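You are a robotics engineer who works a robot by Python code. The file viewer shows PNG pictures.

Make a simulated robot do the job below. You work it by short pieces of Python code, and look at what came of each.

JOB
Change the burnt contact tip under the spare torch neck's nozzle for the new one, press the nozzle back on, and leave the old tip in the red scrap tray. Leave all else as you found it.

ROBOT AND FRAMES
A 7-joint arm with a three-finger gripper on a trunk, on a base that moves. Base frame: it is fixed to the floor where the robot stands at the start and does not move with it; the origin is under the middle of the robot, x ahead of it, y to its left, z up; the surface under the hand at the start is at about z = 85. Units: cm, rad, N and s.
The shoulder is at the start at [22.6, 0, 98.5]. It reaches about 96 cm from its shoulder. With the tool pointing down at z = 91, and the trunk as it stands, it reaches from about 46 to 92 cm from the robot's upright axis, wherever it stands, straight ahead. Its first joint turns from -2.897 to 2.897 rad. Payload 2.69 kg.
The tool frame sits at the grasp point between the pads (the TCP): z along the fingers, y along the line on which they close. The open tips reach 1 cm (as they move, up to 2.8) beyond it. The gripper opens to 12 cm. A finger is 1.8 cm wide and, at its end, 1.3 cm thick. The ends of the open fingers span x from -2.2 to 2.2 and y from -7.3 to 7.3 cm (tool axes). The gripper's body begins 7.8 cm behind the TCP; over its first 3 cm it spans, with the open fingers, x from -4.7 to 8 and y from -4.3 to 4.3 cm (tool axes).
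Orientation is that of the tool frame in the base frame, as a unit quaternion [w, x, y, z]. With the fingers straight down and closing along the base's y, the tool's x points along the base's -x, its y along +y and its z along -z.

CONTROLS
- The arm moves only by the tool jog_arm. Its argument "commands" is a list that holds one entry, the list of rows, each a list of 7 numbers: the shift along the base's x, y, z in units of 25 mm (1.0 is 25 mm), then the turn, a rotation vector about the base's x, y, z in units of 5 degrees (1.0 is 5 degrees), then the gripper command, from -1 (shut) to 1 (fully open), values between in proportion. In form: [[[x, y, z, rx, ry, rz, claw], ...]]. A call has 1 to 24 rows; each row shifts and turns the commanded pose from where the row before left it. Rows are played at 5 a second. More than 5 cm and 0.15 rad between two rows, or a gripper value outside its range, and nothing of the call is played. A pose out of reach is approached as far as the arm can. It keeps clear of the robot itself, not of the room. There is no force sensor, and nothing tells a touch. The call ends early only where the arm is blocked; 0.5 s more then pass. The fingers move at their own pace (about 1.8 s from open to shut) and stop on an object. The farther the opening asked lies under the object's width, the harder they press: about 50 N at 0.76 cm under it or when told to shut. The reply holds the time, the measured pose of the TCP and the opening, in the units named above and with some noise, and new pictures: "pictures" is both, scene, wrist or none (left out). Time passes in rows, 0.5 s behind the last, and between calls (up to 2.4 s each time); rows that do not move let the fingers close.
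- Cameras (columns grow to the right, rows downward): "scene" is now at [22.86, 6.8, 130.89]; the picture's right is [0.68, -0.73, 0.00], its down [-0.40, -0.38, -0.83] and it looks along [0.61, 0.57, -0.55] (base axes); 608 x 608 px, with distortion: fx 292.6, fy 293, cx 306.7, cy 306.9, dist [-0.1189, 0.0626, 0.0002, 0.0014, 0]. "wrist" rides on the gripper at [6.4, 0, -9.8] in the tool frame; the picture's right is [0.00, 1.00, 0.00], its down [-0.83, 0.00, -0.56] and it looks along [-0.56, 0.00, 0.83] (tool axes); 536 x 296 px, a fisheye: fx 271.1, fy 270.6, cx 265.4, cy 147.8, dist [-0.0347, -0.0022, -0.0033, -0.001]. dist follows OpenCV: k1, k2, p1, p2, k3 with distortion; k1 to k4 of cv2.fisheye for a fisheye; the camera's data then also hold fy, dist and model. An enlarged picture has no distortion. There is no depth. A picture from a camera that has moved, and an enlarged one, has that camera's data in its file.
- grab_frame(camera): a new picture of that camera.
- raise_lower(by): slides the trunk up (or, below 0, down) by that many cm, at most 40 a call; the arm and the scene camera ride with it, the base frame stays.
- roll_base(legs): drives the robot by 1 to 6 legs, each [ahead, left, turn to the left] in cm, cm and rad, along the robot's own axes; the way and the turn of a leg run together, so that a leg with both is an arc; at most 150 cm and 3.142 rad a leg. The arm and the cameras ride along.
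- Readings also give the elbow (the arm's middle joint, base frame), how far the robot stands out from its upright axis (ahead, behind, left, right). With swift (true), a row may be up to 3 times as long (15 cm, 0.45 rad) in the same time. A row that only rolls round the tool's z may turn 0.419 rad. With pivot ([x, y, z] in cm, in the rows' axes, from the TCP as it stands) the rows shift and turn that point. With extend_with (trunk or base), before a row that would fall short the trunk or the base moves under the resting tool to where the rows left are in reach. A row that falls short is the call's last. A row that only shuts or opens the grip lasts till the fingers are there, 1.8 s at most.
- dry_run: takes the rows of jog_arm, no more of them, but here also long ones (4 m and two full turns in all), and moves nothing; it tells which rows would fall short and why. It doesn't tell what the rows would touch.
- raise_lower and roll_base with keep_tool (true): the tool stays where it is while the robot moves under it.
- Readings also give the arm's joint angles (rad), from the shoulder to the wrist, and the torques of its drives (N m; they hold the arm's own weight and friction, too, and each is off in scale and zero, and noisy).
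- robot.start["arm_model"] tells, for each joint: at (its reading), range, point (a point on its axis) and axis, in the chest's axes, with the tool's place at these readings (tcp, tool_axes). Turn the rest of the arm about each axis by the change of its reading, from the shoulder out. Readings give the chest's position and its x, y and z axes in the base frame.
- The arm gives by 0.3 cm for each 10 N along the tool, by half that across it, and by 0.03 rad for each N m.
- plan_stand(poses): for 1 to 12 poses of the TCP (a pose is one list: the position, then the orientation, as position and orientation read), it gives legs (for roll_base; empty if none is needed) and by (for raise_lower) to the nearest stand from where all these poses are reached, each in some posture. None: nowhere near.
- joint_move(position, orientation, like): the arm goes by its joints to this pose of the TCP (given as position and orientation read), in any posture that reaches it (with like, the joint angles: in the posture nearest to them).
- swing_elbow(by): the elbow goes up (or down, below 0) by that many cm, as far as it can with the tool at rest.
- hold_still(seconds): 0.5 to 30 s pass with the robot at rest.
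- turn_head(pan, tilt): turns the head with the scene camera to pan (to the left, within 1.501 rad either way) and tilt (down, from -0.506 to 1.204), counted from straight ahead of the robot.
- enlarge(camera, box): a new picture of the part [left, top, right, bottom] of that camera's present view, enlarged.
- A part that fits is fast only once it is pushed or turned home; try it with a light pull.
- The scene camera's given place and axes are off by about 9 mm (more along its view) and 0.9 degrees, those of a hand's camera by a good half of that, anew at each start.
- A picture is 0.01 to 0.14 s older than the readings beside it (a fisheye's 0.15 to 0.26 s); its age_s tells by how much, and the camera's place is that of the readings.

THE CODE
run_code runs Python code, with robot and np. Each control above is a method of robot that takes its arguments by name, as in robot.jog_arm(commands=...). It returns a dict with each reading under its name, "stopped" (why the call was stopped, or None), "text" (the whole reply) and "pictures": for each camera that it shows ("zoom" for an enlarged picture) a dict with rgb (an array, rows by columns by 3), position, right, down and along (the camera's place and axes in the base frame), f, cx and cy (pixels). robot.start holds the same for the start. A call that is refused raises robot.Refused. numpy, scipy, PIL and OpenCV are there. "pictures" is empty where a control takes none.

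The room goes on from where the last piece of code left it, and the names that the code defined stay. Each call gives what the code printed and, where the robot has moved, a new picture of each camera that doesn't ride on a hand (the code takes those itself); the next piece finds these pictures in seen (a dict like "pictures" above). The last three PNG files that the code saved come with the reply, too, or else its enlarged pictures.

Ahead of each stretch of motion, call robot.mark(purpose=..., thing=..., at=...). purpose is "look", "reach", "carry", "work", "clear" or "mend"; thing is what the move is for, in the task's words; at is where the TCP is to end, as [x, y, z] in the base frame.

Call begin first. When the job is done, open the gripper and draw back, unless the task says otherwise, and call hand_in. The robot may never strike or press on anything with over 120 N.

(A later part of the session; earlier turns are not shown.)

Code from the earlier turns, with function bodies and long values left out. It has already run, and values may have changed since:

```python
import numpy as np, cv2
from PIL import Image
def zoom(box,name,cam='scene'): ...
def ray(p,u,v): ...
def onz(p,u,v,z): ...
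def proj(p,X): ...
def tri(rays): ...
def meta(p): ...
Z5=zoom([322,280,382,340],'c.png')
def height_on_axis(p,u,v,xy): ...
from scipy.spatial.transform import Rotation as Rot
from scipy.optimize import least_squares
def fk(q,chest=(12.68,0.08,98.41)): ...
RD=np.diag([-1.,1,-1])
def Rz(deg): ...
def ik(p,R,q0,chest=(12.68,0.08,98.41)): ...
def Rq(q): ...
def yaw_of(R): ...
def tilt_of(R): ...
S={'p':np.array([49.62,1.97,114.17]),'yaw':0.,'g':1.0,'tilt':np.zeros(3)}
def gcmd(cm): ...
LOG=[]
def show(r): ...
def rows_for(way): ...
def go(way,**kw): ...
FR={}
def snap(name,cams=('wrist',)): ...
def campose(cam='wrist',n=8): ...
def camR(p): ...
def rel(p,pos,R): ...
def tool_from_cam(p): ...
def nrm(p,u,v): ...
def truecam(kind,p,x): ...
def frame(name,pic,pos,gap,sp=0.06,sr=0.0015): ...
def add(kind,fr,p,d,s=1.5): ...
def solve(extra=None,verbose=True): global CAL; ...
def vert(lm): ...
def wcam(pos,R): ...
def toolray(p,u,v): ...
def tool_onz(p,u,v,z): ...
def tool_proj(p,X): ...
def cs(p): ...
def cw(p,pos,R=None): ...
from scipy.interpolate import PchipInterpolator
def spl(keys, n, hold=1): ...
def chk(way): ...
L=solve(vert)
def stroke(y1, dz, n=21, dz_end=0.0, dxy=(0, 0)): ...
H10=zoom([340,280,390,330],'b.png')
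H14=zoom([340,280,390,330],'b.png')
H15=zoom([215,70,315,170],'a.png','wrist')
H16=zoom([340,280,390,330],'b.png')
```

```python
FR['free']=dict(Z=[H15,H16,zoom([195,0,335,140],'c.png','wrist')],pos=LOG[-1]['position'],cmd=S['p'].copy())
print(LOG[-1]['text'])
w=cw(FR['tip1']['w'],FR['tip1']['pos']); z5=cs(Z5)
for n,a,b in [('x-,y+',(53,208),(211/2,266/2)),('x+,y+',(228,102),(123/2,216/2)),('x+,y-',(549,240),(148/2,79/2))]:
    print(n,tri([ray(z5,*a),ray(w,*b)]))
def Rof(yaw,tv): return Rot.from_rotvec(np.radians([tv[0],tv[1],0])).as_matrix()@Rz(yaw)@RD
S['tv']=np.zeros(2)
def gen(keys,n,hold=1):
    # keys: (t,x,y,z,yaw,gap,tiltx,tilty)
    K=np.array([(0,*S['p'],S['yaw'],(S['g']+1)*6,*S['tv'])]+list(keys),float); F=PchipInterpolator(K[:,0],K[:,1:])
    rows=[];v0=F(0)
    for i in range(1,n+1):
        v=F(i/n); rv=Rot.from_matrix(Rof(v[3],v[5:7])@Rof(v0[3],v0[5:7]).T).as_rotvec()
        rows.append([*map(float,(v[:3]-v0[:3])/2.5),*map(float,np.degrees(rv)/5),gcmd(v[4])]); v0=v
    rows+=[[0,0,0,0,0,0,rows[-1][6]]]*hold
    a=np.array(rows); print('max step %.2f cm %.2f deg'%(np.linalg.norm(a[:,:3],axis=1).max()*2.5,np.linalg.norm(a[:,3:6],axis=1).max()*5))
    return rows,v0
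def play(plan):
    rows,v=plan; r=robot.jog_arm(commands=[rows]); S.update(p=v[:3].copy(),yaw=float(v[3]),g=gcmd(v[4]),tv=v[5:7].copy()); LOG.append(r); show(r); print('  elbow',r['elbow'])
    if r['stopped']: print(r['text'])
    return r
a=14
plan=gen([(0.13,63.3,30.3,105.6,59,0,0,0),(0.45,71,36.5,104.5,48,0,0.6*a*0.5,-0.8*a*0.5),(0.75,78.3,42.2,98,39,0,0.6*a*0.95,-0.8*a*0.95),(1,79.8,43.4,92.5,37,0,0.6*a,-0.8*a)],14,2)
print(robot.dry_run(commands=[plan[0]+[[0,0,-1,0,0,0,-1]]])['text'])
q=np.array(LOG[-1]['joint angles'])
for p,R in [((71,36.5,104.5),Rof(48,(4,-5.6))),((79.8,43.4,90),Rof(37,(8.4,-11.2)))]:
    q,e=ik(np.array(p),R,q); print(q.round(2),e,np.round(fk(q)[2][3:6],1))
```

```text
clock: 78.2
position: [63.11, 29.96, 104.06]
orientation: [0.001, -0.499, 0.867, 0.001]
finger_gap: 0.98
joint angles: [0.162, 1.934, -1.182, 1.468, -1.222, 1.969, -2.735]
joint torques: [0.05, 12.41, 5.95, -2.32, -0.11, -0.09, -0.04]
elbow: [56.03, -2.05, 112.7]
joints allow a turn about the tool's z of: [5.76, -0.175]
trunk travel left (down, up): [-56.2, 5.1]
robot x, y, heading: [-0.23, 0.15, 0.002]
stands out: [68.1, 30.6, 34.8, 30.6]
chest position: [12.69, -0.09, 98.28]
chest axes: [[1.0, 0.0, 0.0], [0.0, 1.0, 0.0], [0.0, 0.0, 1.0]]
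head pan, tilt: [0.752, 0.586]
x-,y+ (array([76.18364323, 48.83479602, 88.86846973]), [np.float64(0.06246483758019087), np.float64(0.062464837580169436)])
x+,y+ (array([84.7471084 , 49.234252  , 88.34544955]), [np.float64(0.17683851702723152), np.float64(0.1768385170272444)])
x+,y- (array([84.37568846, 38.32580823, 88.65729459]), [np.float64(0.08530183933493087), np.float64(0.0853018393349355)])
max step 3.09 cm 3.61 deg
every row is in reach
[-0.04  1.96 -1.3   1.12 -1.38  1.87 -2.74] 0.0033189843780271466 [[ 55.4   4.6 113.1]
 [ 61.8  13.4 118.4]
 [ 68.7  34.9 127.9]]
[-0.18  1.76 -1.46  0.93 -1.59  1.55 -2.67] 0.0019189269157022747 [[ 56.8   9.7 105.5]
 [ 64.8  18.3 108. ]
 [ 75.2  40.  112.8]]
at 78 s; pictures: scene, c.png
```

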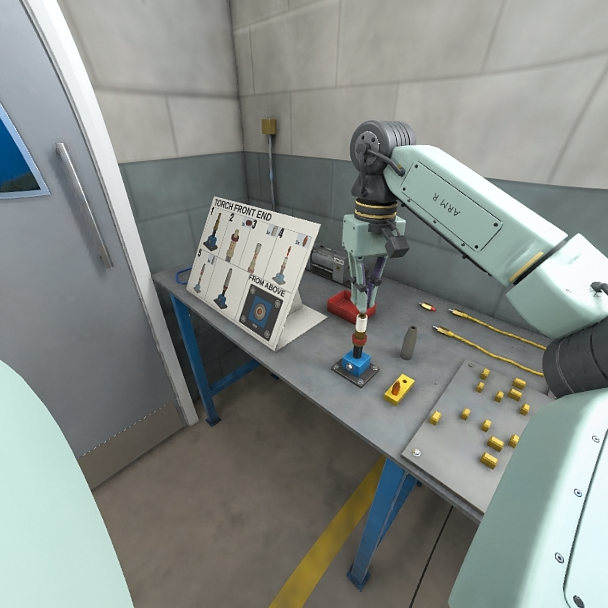

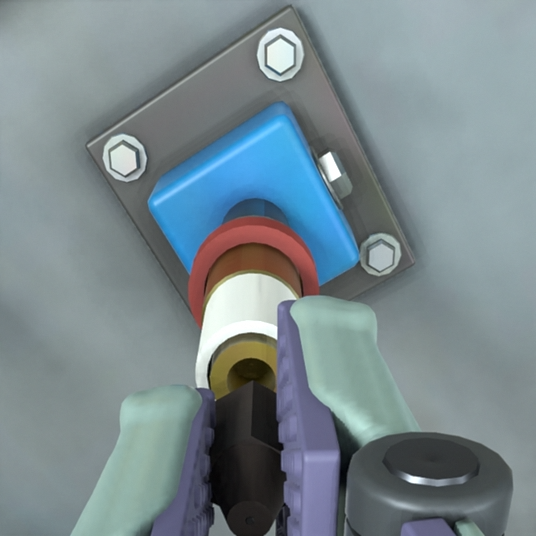

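```python
w=cw(FR['above']['wrist'],[63.7,30.0,109.2]); X,e=tri([ray(cs(FR['start']['scene']),321.5,223),ray(w,987/2,470/2)]); print('card corner',X,e)
assert X[1]>43.5
plan=gen([(0.13,63.3,30.3,105.6,59,0,0,0),(0.45,71,36.0,104.5,48,0,0.6*a*0.5,-0.8*a*0.5),(0.75,78.2,42.0,98,39,0,0.6*a*0.95,-0.8*a*0.95),(1,79.4,43.1,91.3,37,0,0.6*a,-0.8*a)],16,2)
robot.mark(purpose='carry',thing='burnt contact tip to the red scrap tray',at=[79.4,43.1,90.0])
r=play(plan)
I1=zoom([135,0,395,260],'a.png','wrist')
I2=zoom([315,260,395,340],'b.png')
```

```text
card corner [ 69.80506009  46.31610203 112.11202179] [np.float64(0.1023151468499994), np.float64(0.1023151468499799)]
max step 2.76 cm 3.17 deg
t 82.1 pos [79.58, 43.18, 91.74] yaw 36.8 tilt [11.34  8.45] gap 0.98 stopped None
  q [-0.175, 1.785, -1.461, 0.925, -1.578, 1.564, -2.674] tau [-0.16, 18.15, 5.29, -0.2, -0.19, -0.35, -0.05] chest [12.69, -0.09, 98.28] | cmd [79.4 43.1 91.3] 37.0
  elbow [56.66, 9.6, 106.37]
at 82 s; pictures: scene, a.png, b.png
```

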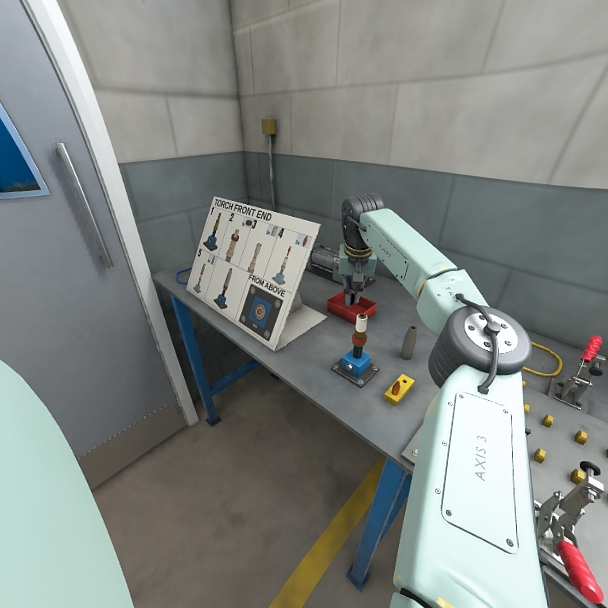

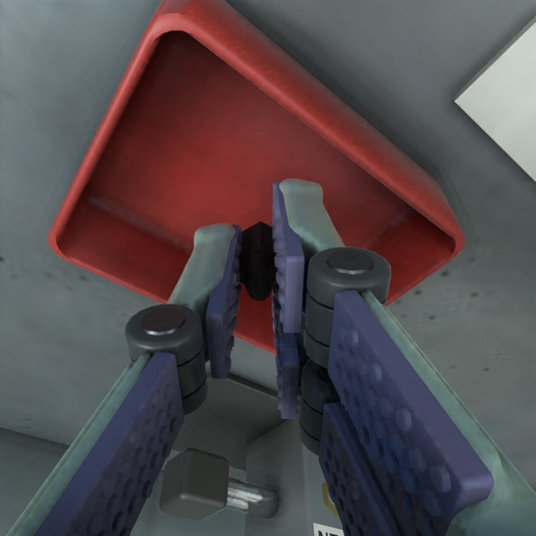

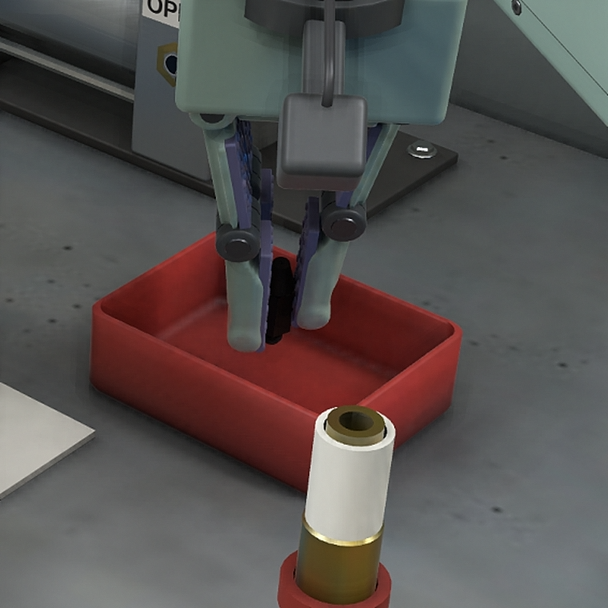

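```python
I3=zoom([348,303,376,331],'c.png'); FR['bore']=dict(Z=[I3])
r=play(gen([(1,79.4,43.1,89.6,37,0,0.6*a,-0.8*a)],3,1))
robot.mark(purpose='clear',thing='burnt contact tip',at=[78.5,42.3,96])
r=go([(None,None,3.0,1),(None,None,3.0,1)])
I4=zoom([135,0,395,260],'a.png','wrist')
I5=zoom([315,260,395,340],'b.png')
```

```text
max step 0.57 cm 0.00 deg
t 83.1 pos [79.58, 43.19, 89.93] yaw 36.8 tilt [11.34  8.45] gap 0.98 stopped None
  q [-0.161, 1.761, -1.473, 0.955, -1.587, 1.539, -2.658] tau [-0.32, 17.12, 5.5, -0.12, -0.23, -0.48, -0.08] chest [12.69, -0.09, 98.28] | cmd [79.4 43.1 89.6] 37.0
  elbow [57.04, 8.91, 105.74]
t 84.1 pos [79.58, 43.19, 89.93] yaw 36.8 tilt [11.34  8.45] gap 2.99 stopped None
  q [-0.161, 1.761, -1.473, 0.955, -1.587, 1.539, -2.66] tau [-0.46, 17.57, 5.33, -0.59, -0.28, -0.36, 0.01] chest [12.69, -0.09, 98.28] | cmd [79.4 43.1 89.6] 37.0
at 84 s; pictures: scene, c.png, a.png, b.png
```

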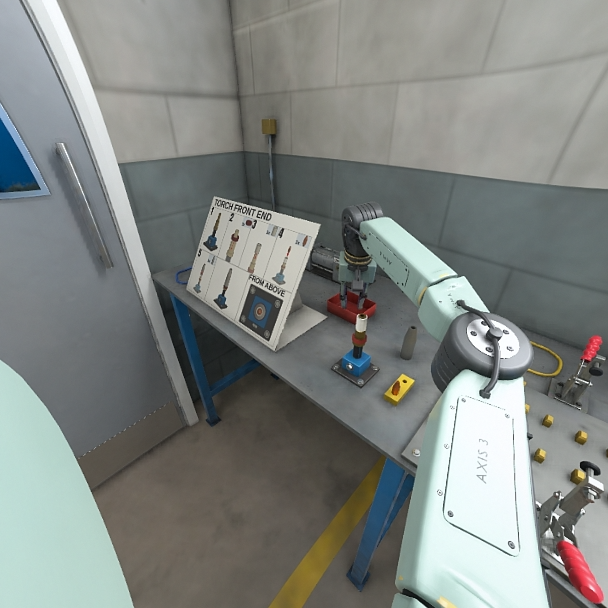

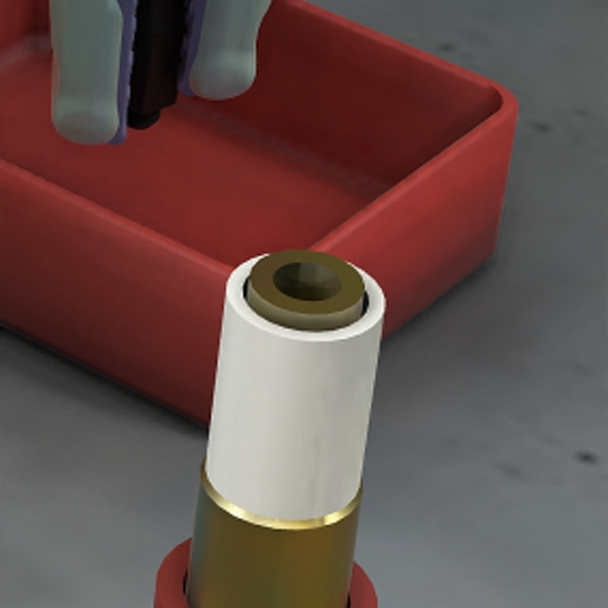

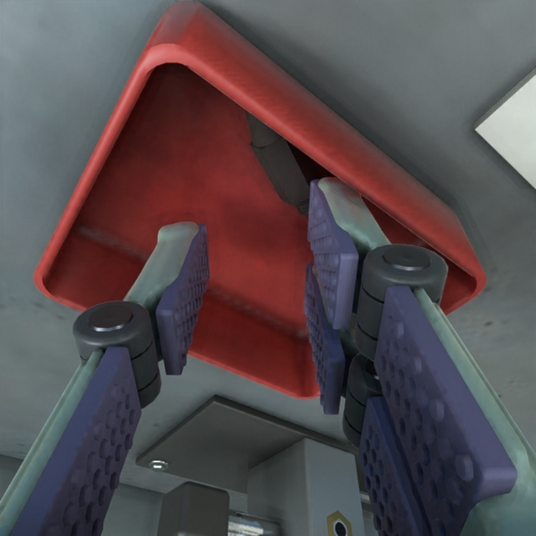

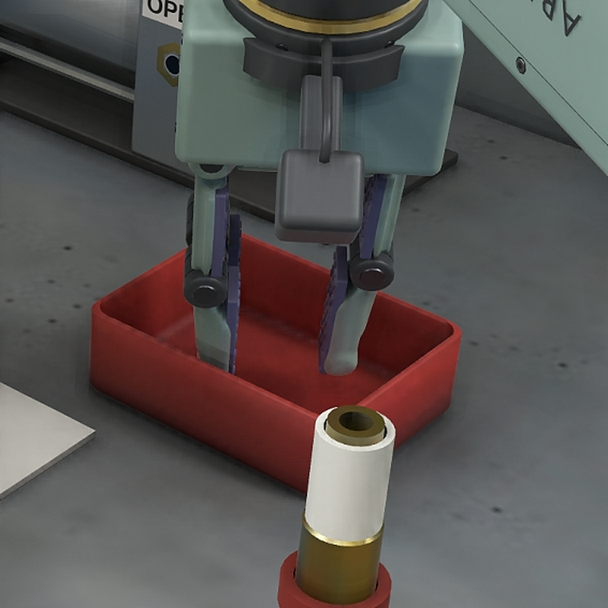

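```python
plan=gen([(0.2,78.2,42.0,96.5,35,3,0.6*a*0.9,-0.8*a*0.9),(0.42,73.5,34.5,103.2,24,3,0.6*a*0.5,-0.8*a*0.5),(0.62,67,24.8,103.2,10,3,0.6*a*0.15,-0.8*a*0.15),(0.8,62.6,20.3,99,2,3,0,0),(1,61.95,19.93,93.3,0,3,0,0)],20,2)
print(robot.dry_run(commands=[plan[0]])['text'])
robot.mark(purpose='reach',thing='new contact tip',at=[62.05,19.93,89.85])
r=play(plan)
J1=zoom([205,30,325,150],'a.png','wrist')
J2=zoom([370,345,430,405],'b.png')
J3=zoom([380,0,536,156],'c.png','wrist')
FR['new1']=dict(Z=[J1,J2,J3],pos=r['position'])
```

```text
max step 3.22 cm 4.03 deg
every row is in reach
t 88.6 pos [62.1, 19.94, 93.66] yaw -0.1 tilt [ 0.46 -0.12] gap 2.99 stopped None
  q [0.529, 1.833, -1.26, 1.892, -1.225, 1.772, -1.7] tau [-0.66, 10.97, 6.45, -3.72, 0.08, 0.03, -0.03] chest [12.68, -0.09, 98.28] | cmd [61.95 19.93 93.3 ] -0.0
  elbow [54.08, -14.52, 108.67]
at 89 s; pictures: scene, a.png, b.png, c.png
```

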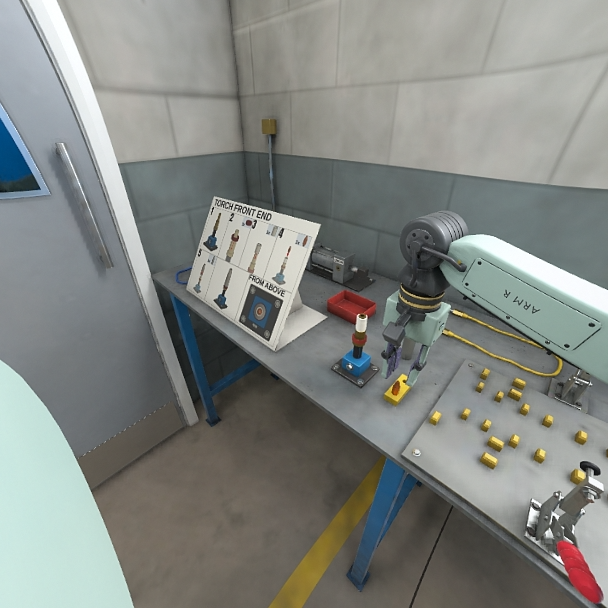

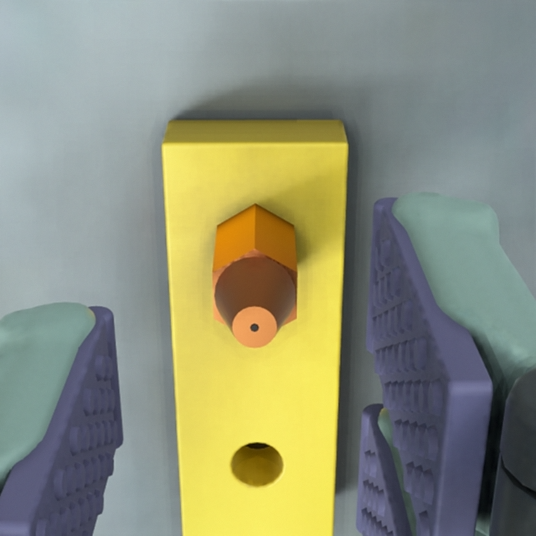

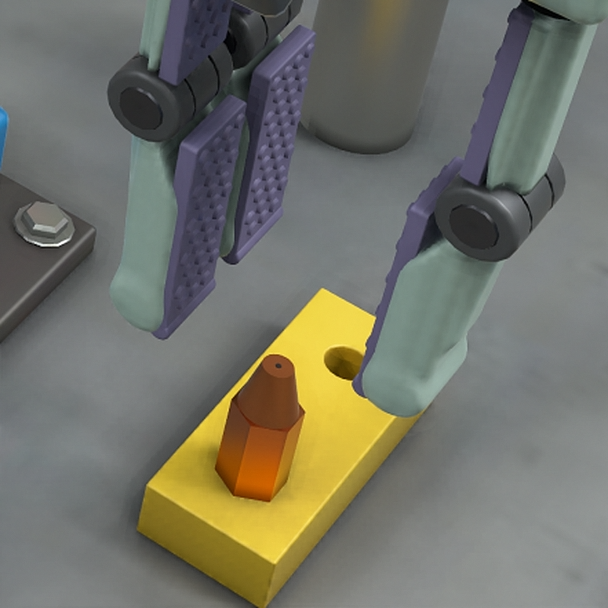

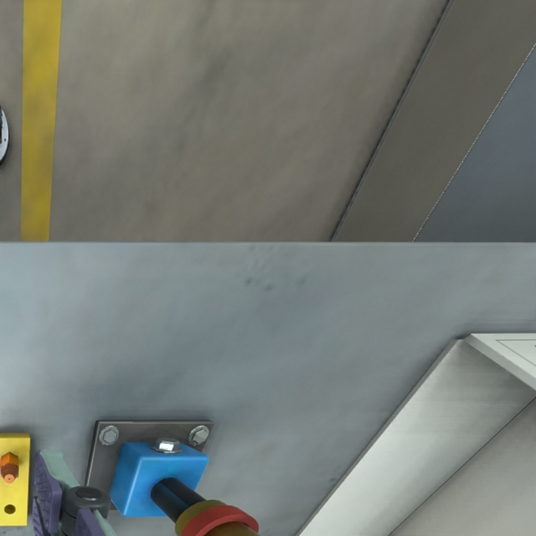

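```python
def pnp(pic,obs,pos,sr=0.002):
    R0=tool_from_cam(pic)[1]
    def f(x):
        R=Rot.from_rotvec(x[3:]).as_matrix()@R0
        res=[(tool_proj(pic,R.T@(np.array(L[n] if isinstance(n,str) else n)-x[:3]))[0]-uv)/1.2 for n,uv in obs]
        return np.r_[np.ravel(res),x[3:]/sr,(x[:3]-pos)/0.5]
    s=least_squares(f,np.r_[pos,0,0,0]); R=Rot.from_rotvec(s.x[3:]).as_matrix()@R0
    print('pnp',s.x[:3].round(2),'yaw',yaw_of(R).round(2),'tilt',tilt_of(R).round(2),'res',np.abs(s.fun[:2*len(obs)]).max().round(1),'(cam tool',tool_from_cam(pic)[0].round(2),tilt_of(R0).round(2),')')
    return s.x[:3],R
P,R=pnp(J1,[('ntip',(254.5,327.5)),('hole',(257.5,465)),('y--',(162,143)),('y-+',(349,143)),('yb--',(168,121)),('yb-+',(343,121))],r['position'])
print('tip in tool',R.T@(L['ntip']-P), 'world',L['ntip']-P)
```

```text
pnp [62.07 19.79 93.58] yaw -0.1 tilt [0.4  0.02] res 1.1 (cam tool [61.96 19.85 93.52] [0.41 0.02] )
tip in tool [0.02277007 0.13923009 3.81476288] world [ 0.00431677  0.14037632 -3.81478639]
at 89 s; pictures: none, as the robot has not moved
```

```python
r=go([((61.95,20.0,91.3),None,2.6,2),((61.95,20.0,89.6),None,2.1,3),(None,None,None,2)])
J4=zoom([215,70,315,170],'a.png','wrist')
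J5=zoom([370,345,430,405],'b.png')
```

```text
t 90.1 pos [62.12, 19.91, 89.85] yaw -0.1 tilt [ 0.34 -0.11] gap 2.04 stopped None
  q [0.532, 1.785, -1.319, 1.937, -1.283, 1.723, -1.688] tau [-0.44, 10.83, 6.6, -2.9, 0.02, 0.02, -0.02] chest [12.69, -0.09, 98.28] | cmd [61.95 20.   89.6 ] -0.0
at 90 s; pictures: scene, a.png, b.png
```

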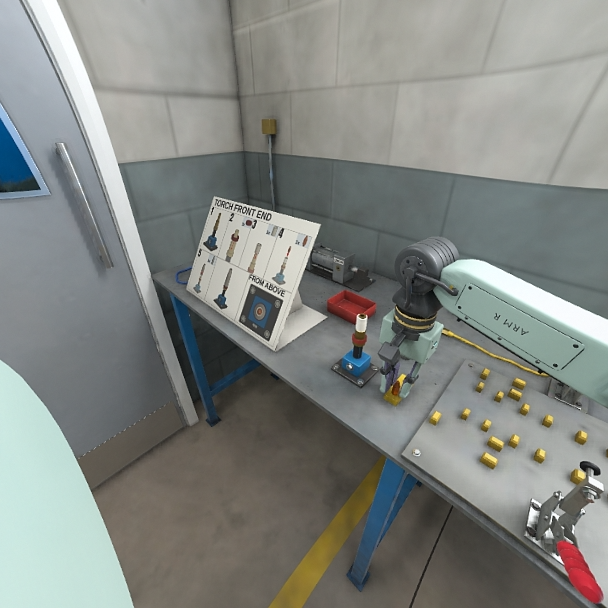

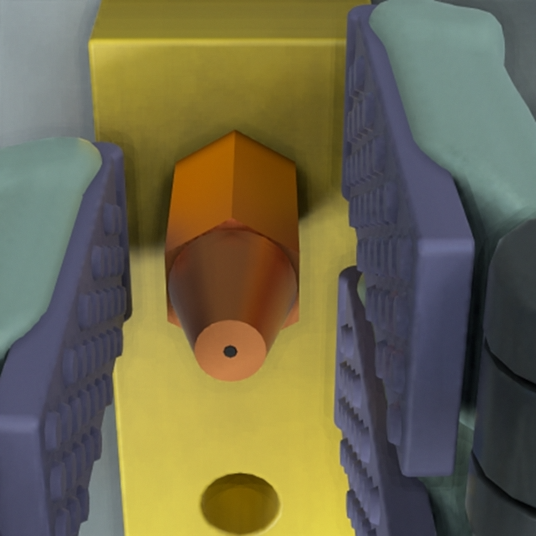

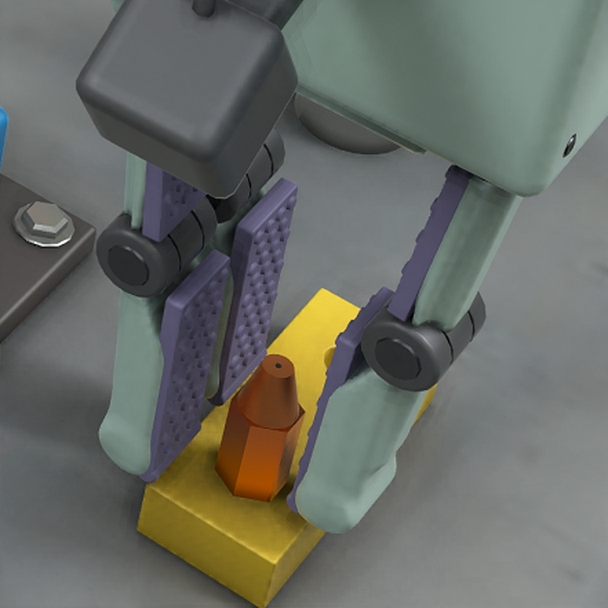

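```python
r=go([((61.95,19.95,89.6),None,1.6,1),(None,None,0,1),(None,None,0,1)])
J6=zoom([215,70,315,170],'c.png','wrist')
robot.mark(purpose='carry',thing='new contact tip to the torch neck',at=[63.05,29.97,104.2])
r=go([((61.95,19.95,90.4),None,0,2),((61.95,19.95,92.6),None,0,3),(None,None,None,1)])
J7=zoom([215,70,315,170],'a.png','wrist')
J8=zoom([370,345,430,405],'b.png')
```

```text
t 91.7 pos [62.13, 19.9, 89.85] yaw -0.1 tilt [ 0.34 -0.11] gap 1.03 stopped None
  q [0.532, 1.785, -1.319, 1.937, -1.283, 1.723, -1.688] tau [-0.95, 10.74, 6.56, -2.84, -0.03, -0.02, -0.03] chest [12.69, -0.09, 98.28] | cmd [61.95 19.95 89.6 ] -0.0
t 93.1 pos [62.12, 20.0, 92.78] yaw -0.1 tilt [ 0.34 -0.11] gap 1.03 stopped None
  q [0.525, 1.822, -1.274, 1.899, -1.237, 1.761, -1.698] tau [-0.96, 11.22, 6.53, -3.22, 0.1, 0.07, -0.01] chest [12.69, -0.09, 98.28] | cmd [61.95 19.95 92.6 ] -0.0
at 93 s; pictures: scene, c.png, a.png, b.png
```

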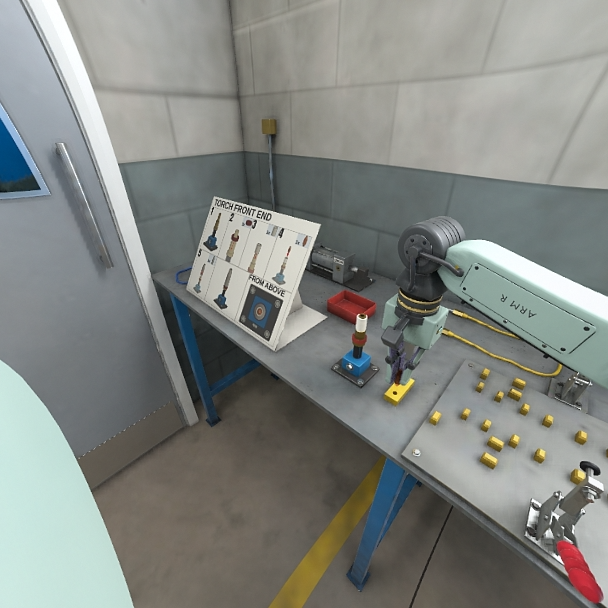

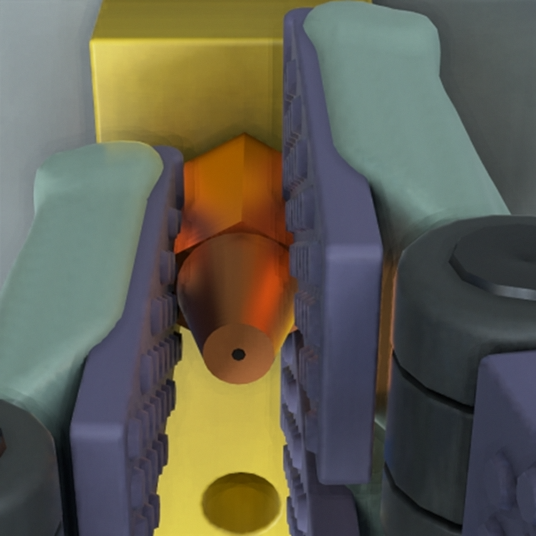

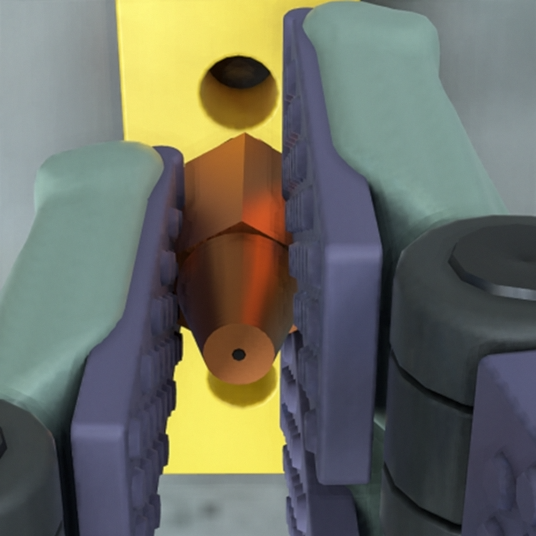

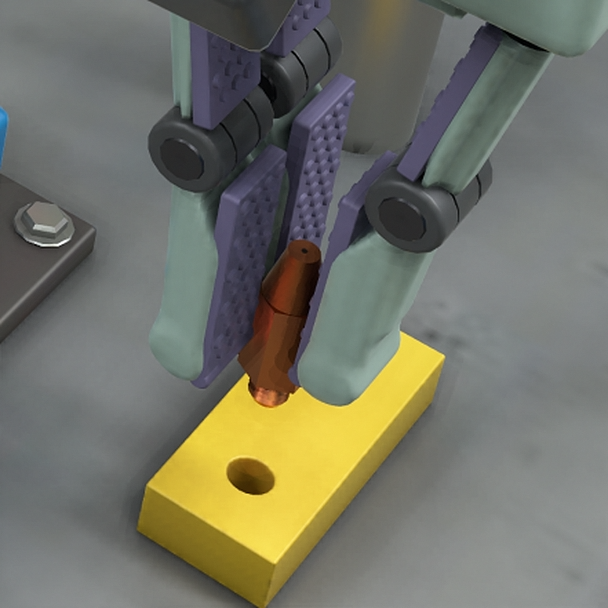

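```python
plan=gen([(0.3,62.1,21.0,101.5,16,0,0,0),(0.55,62.5,25,105.4,37,0,0,0),(0.8,62.92,29.6,105.4,56,0,0,0),(1,62.95,30.0,104.3,60,0,0,0)],15,3)
r=play(plan)
K1=zoom([215,70,315,170],'a.png','wrist')
K2=zoom([340,280,390,330],'b.png')
K3=zoom([195,0,335,140],'c.png','wrist')
```

```text
max step 2.40 cm 6.02 deg
t 96.8 pos [63.04, 30.0, 104.69] yaw 60.0 tilt [ 0.11 -0.2 ] gap 1.03 stopped None
  q [0.154, 1.941, -1.176, 1.454, -1.222, 1.983, -2.738] tau [-0.57, 12.8, 5.85, -2.91, 0.07, 0.07, -0.02] chest [12.69, -0.09, 98.26] | cmd [ 62.95  30.   104.3 ] 60.0
  elbow [55.83, -1.84, 112.99]
at 97 s; pictures: scene, a.png, b.png, c.png
```

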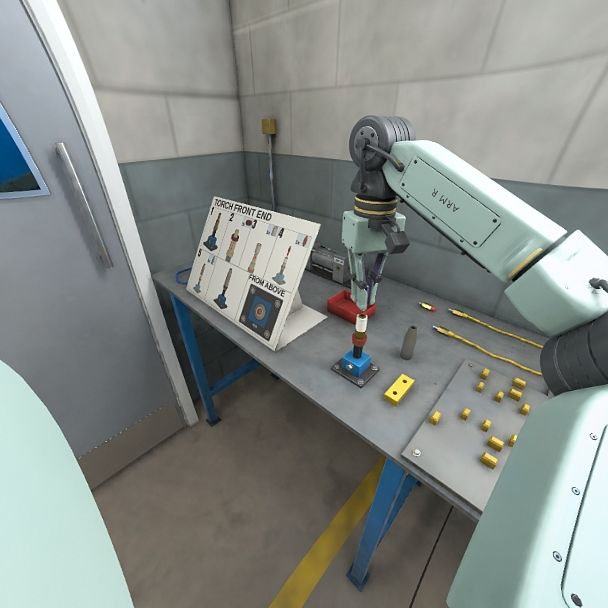

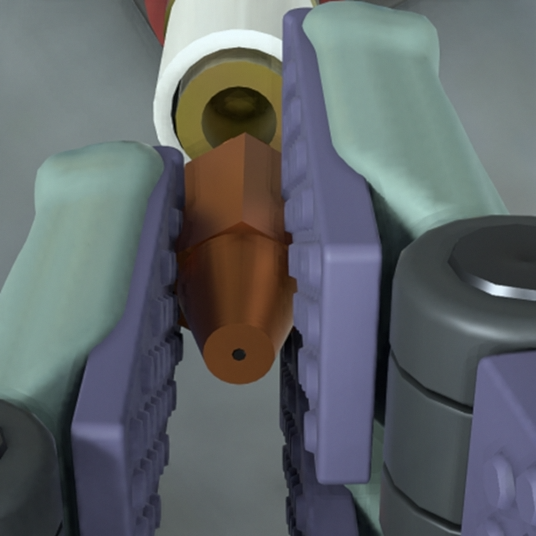

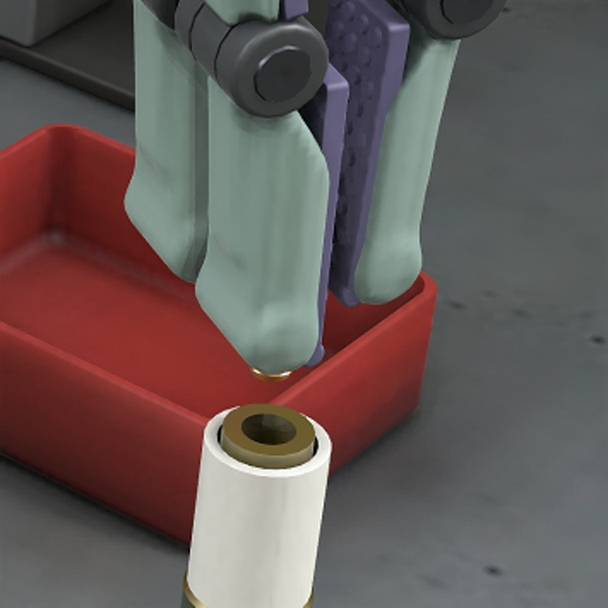

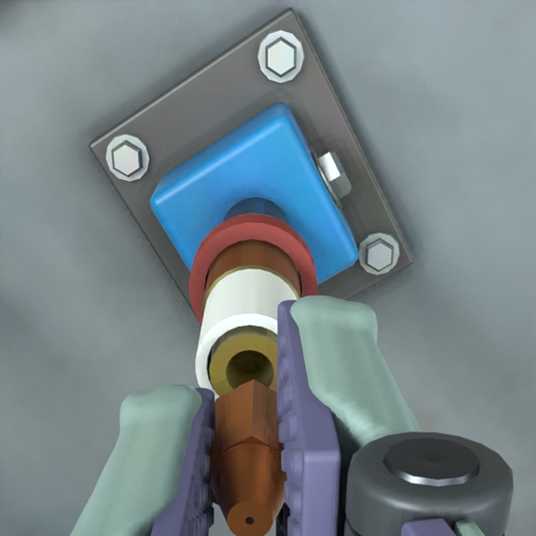

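```python
print('bore',height_on_axis(cs(I3),307,282,L['otip']).round(2), 'dia',(344-270)/I3['f']*np.dot(np.array([63.08,29.96,99.55])-I3['position'],I3['along']))
BORE=np.array([*L['otip'][:2],height_on_axis(cs(I3),307,282,L['otip'])[2]])
def conv(p,uv,q): return ((uv[0]-p['cx'])/p['f']*q['f']+q['cx'],(uv[1]-p['cy'])/p['f']*q['f']+q['cy'])
P,R=pnp(K3,[('b--',(281,56)),('b+-',(126,159)),('b-+',(380,254)),(BORE,conv(K1,(239.5,122),K3))],r['position'])
print('bore in tool',R.T@(BORE-P))
for z0 in (0.0,0.05,0.1):
    print('tip top',tool_onz(K1,239,354,z0).round(3),'hex corner',tool_onz(K1,246,133,z0+3.14).round(3),'upper corner',tool_onz(K1,244,221,z0+1.08).round(3))
print('hex half width',(300-169)/J4['f']*np.linalg.norm(tool_onz(J4,234,290,1.1)-CAL['Mt'])/2)
k2=cs(K2); print('bore px',proj(k2,BORE),'axis at +1.2',proj(k2,BORE+[0,0,1.2]))
FF=FR['free']; P0,R0=pnp(FF['Z'][2],[('b--',(280,54)),('b+-',(124,158)),('b-+',(382,255)),(BORE,conv(H15,(241.5,135),K3))],FF['pos']); print('bore in tool (old, free)',R0.T@(BORE-P0))
```

```text
bore [63.08 29.95 99.57] dia 0.9329910087618697
pnp [ 63.09  29.99 104.65] yaw 59.81 tilt [ 0.11 -0.05] res 0.6 (cam tool [ 63.1   29.8  104.53] [ 0.11 -0.09] )
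bore in tool [0.03938204 0.00530787 5.07857731]
tip top [0.019 0.066 0.   ] hex corner [0.688 0.102 3.14 ] upper corner [0.715 0.103 1.08 ]
tip top [-0.011  0.065  0.05 ] hex corner [0.667 0.102 3.19 ] upper corner [0.691 0.102 1.13 ]
tip top [-0.041  0.064  0.1  ] hex corner [0.647 0.101 3.24 ] upper corner [0.667 0.101 1.18 ]
hex half width 0.5896490220542756
bore px [[268.91984961 429.68980176]] axis at +1.2 [[277.18630702 365.95894666]]
pnp [ 63.15  29.99 104.17] yaw 59.77 tilt [0.05 0.2 ] res 0.6 (cam tool [ 63.2   29.74 103.94] [0.02 0.16] )
bore in tool (old, free) [0.08256659 0.03678356 4.59951659]
at 97 s; pictures: none, as the robot has not moved
```

```python
robot.mark(purpose='work',thing='new contact tip (screw it in)',at=[63.05,29.95,102.7])
r=go([((63.02,29.91,103.9),60,0,2),((63.02,29.91,103.3),60,0,2),(None,None,None,2)])
K4=zoom([215,70,315,170],'a.png','wrist')
K5=zoom([340,280,390,330],'b.png')
K6=zoom([195,0,335,140],'c.png','wrist')
```

```text
t 98.1 pos [63.21, 29.78, 103.53] yaw 59.7 tilt [ 0.21 -0.14] gap 1.03 stopped None
  q [0.166, 1.923, -1.183, 1.478, -1.229, 1.969, -2.735] tau [-1.25, 12.71, 6.09, -3.3, -0.05, 0.07, -0.04] chest [12.69, -0.09, 98.26] | cmd [ 63.02  29.91 103.3 ] 60
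at 98 s; pictures: scene, a.png, b.png, c.png
```

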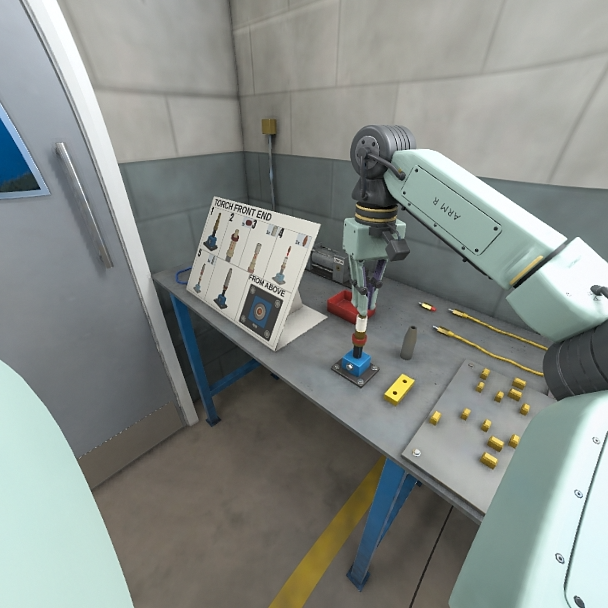

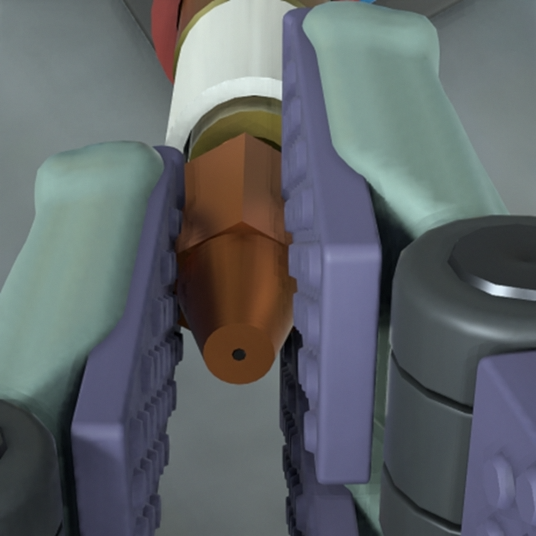

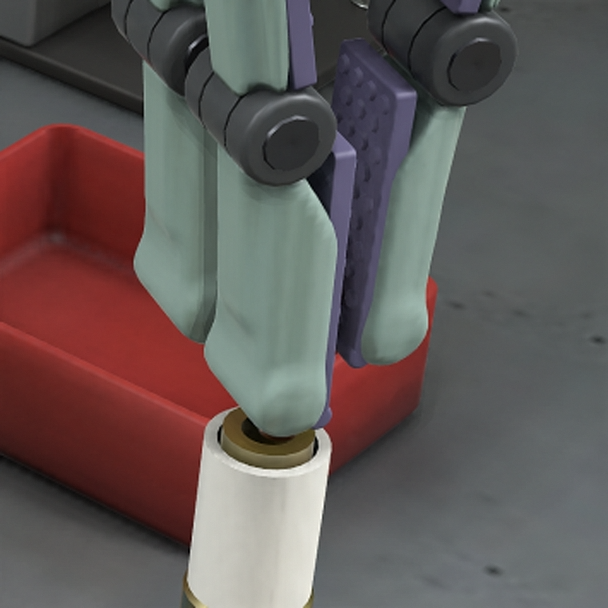

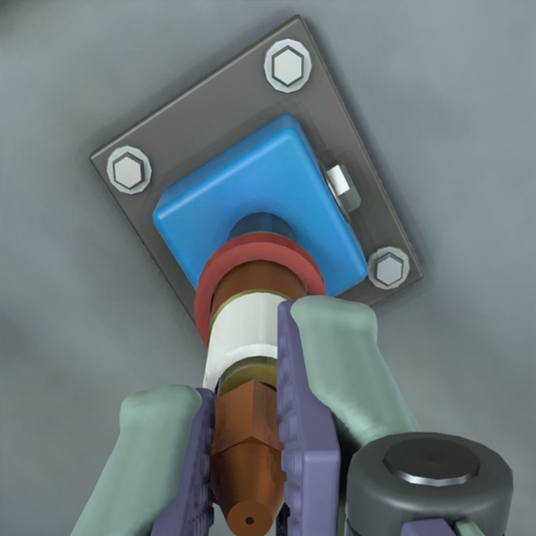

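```python
P,R=pnp(K6,[('b--',(288,66)),('b+-',(127,171)),('b-+',(389,270))],r['position'])
b=R.T@(BORE-P); print('bore in tool',b,'move world',R@(b-[0,0.1,0])*[1,1,0])
# overlay of the predicted brass rim and sleeve
im=cv2.resize(K4['rgb'],None,fx=2,fy=2,interpolation=cv2.INTER_CUBIC).copy()
t=np.linspace(0,2*np.pi,60)
for rad,dz in [(0.465,0),(0.79,0),(1.07,-0.2)]:
    X=(BORE+np.c_[rad*np.cos(t),rad*np.sin(t),dz+0*t]-P)@R
    for q in tool_proj(K4,X): cv2.circle(im,(int(q[0]*2),int(q[1]*2)),1,(0,255,0),-1)
Image.fromarray(im[:600,200:800]).save('a.png')
```

```text
pnp [ 63.17  29.78 103.53] yaw 59.84 tilt [ 0.06 -0.05] res 0.5 (cam tool [ 63.32  29.55 103.42] [ 0.06 -0.05] )
bore in tool [-0.10724016  0.17703021  3.95603858] move world [-0.0088349   0.12798487 -0.        ]
at 98 s; pictures: a.png
```

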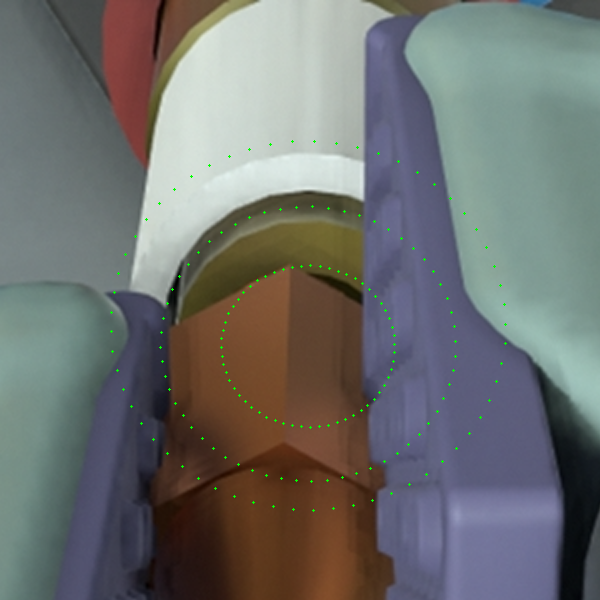

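```python
r=go([((62.97,29.99,103.25),60,0,1),(None,None,None,1),((62.97,29.99,102.95),60,0,2),(None,None,None,2)])
K7=zoom([215,70,315,170],'a.png','wrist')
K8=zoom([340,280,390,330],'b.png')
K9=zoom([195,0,335,140],'c.png','wrist')
```

```text
t 99.4 pos [63.11, 29.89, 103.31] yaw 59.7 tilt [ 0.31 -0.08] gap 1.03 stopped None
  q [0.166, 1.92, -1.185, 1.487, -1.232, 1.963, -2.73] tau [-1.35, 11.89, 5.4, -1.67, 0.4, -0.1, -0.05] chest [12.69, -0.1, 98.26] | cmd [ 62.97  29.99 102.95] 60
at 99 s; pictures: scene, a.png, b.png, c.png
```

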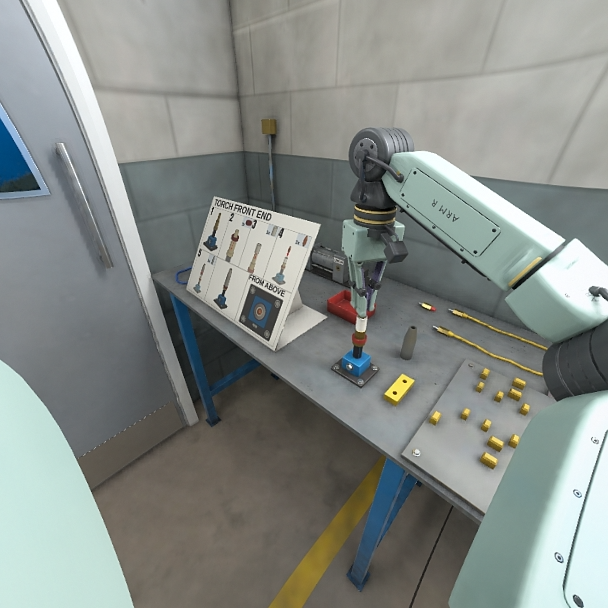

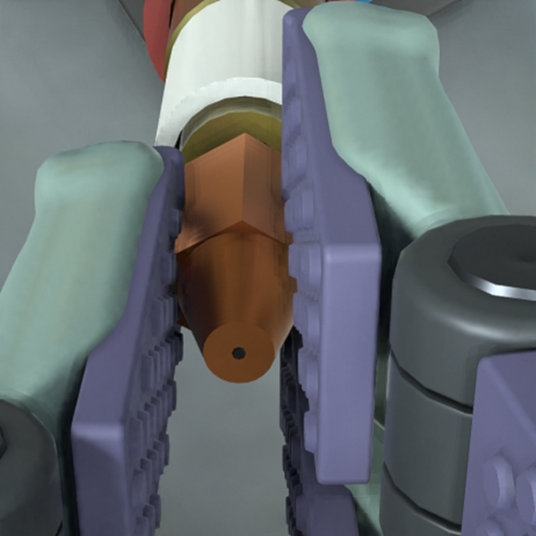

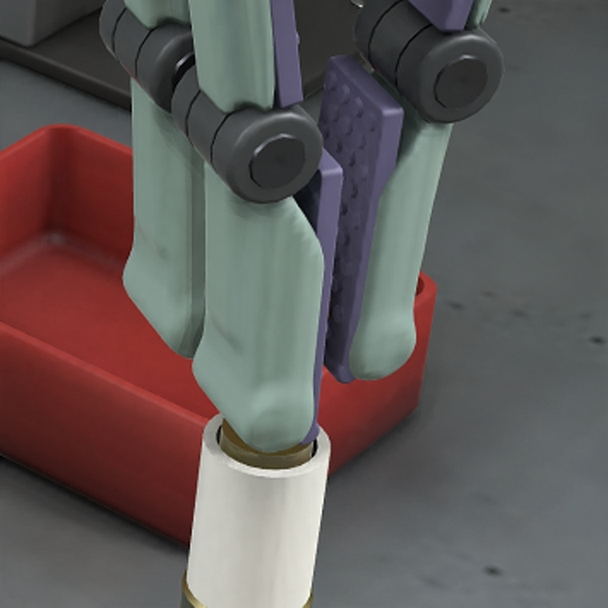

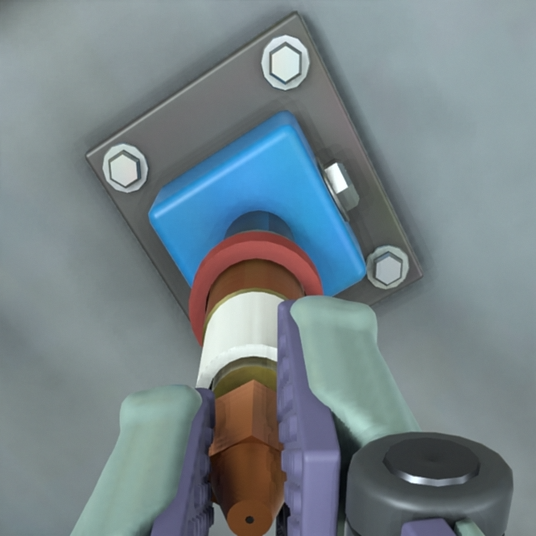

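```python
r=go([((62.97,29.99,102.78),60,0,1)]+stroke(-240,-0.12,22)+[(None,None,None,1)])
M1=zoom([215,70,315,170],'a.png','wrist')
M2=zoom([340,280,390,330],'b.png')
```

```text
t 104.4 pos [63.24, 29.93, 103.17] yaw 119.6 tilt [-0.03  0.41] gap 1.03 stopped None
  q [0.227, 2.084, -1.351, 1.487, -1.061, 1.796, 2.436] tau [1.36, 10.57, 3.86, -3.15, 0.22, 0.96, -0.04] chest [12.64, 0.06, 98.39] | cmd [ 62.97  29.99 102.83] -240.0
at 104 s; pictures: scene, a.png, b.png
```

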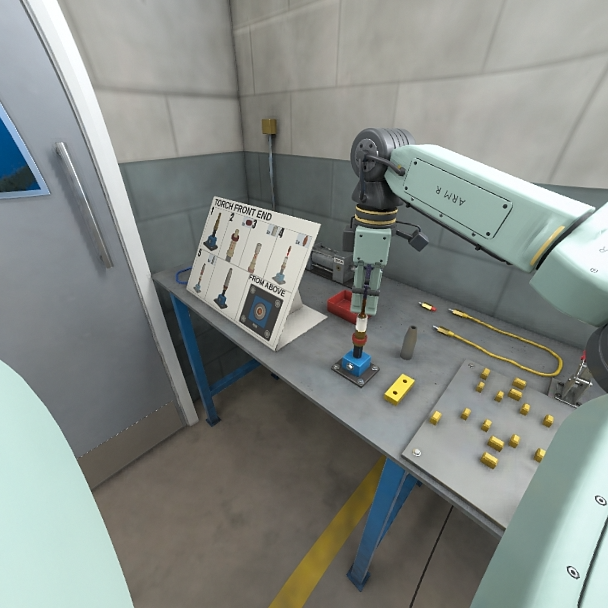

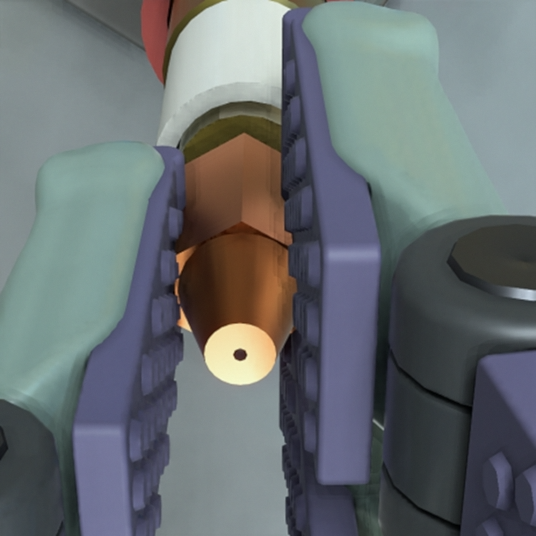

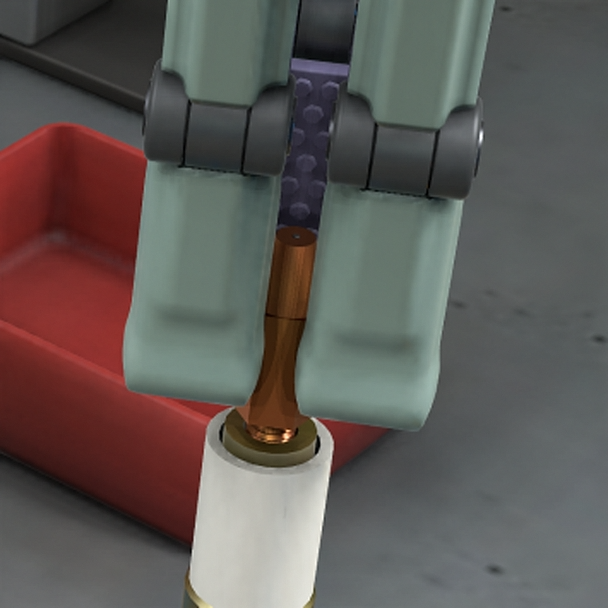

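```python
print('tip top now',height_on_axis(cs(M2),297,236,L['otip']).round(2))
r=go([((62.97,29.99,103.45),None,0,2),(None,None,None,1)])
M3=zoom([215,70,315,170],'a.png','wrist')
M4=zoom([340,280,390,330],'b.png')
```

```text
tip top now [ 63.08  29.95 103.11]
t 105.0 pos [63.24, 29.93, 103.17] yaw 119.6 tilt [-0.12  0.47] gap 1.03 stopped None
  q [0.227, 2.086, -1.351, 1.487, -1.058, 1.798, 2.433] tau [2.65, 14.91, 7.84, -7.38, -0.42, 0.81, 0.02] chest [12.69, 0.09, 98.35] | cmd [ 62.97  29.99 103.45] -240.0
at 105 s; pictures: scene, a.png, b.png
```

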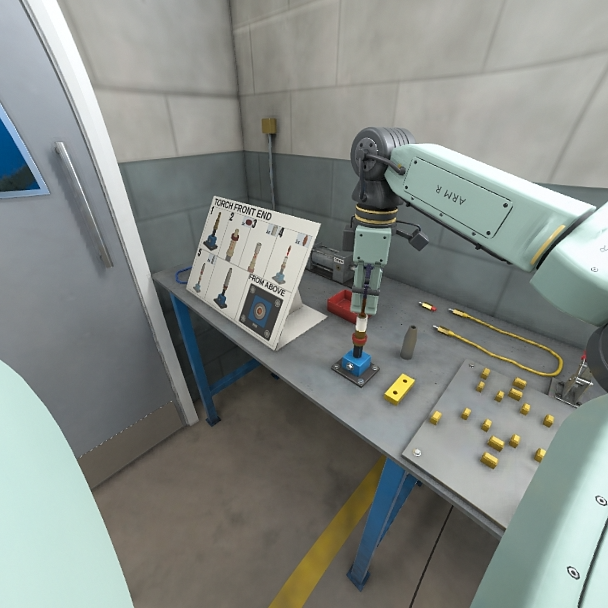

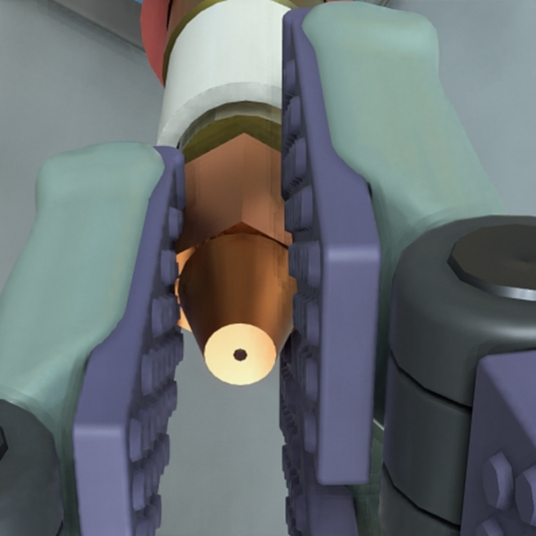

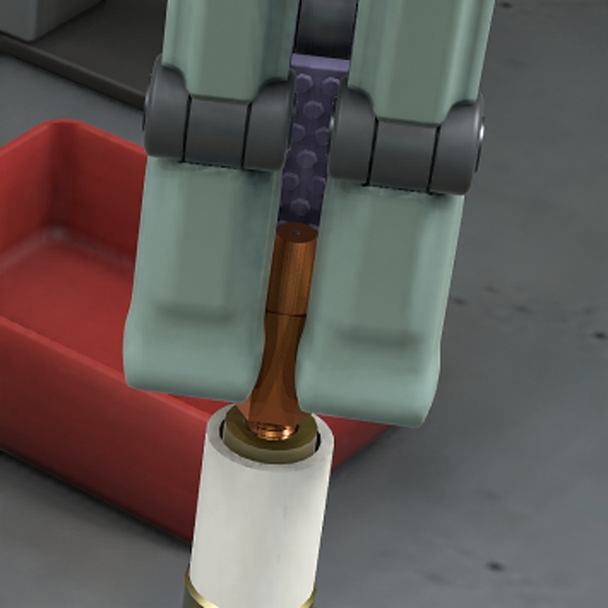

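```python
r=go([((62.97,29.97,103.0),None,0,1),(None,None,2.5,1),((62.95,29.97,102.85),-232,2.5,1),(None,60,2.5,13),(None,None,None,1)])
M5=zoom([215,70,315,170],'a.png','wrist')
```

```text
t 109.1 pos [63.04, 29.85, 103.2] yaw 59.8 tilt [-0.21  0.14] gap 2.51 stopped None
  q [0.164, 1.897, -1.168, 1.494, -1.246, 1.976, -2.724] tau [0.03, 12.79, 6.22, -1.91, -0.14, 0.01, 0.02] chest [12.54, -0.05, 98.53] | cmd [ 62.95  29.97 102.85] 60
at 109 s; pictures: scene, a.png
```

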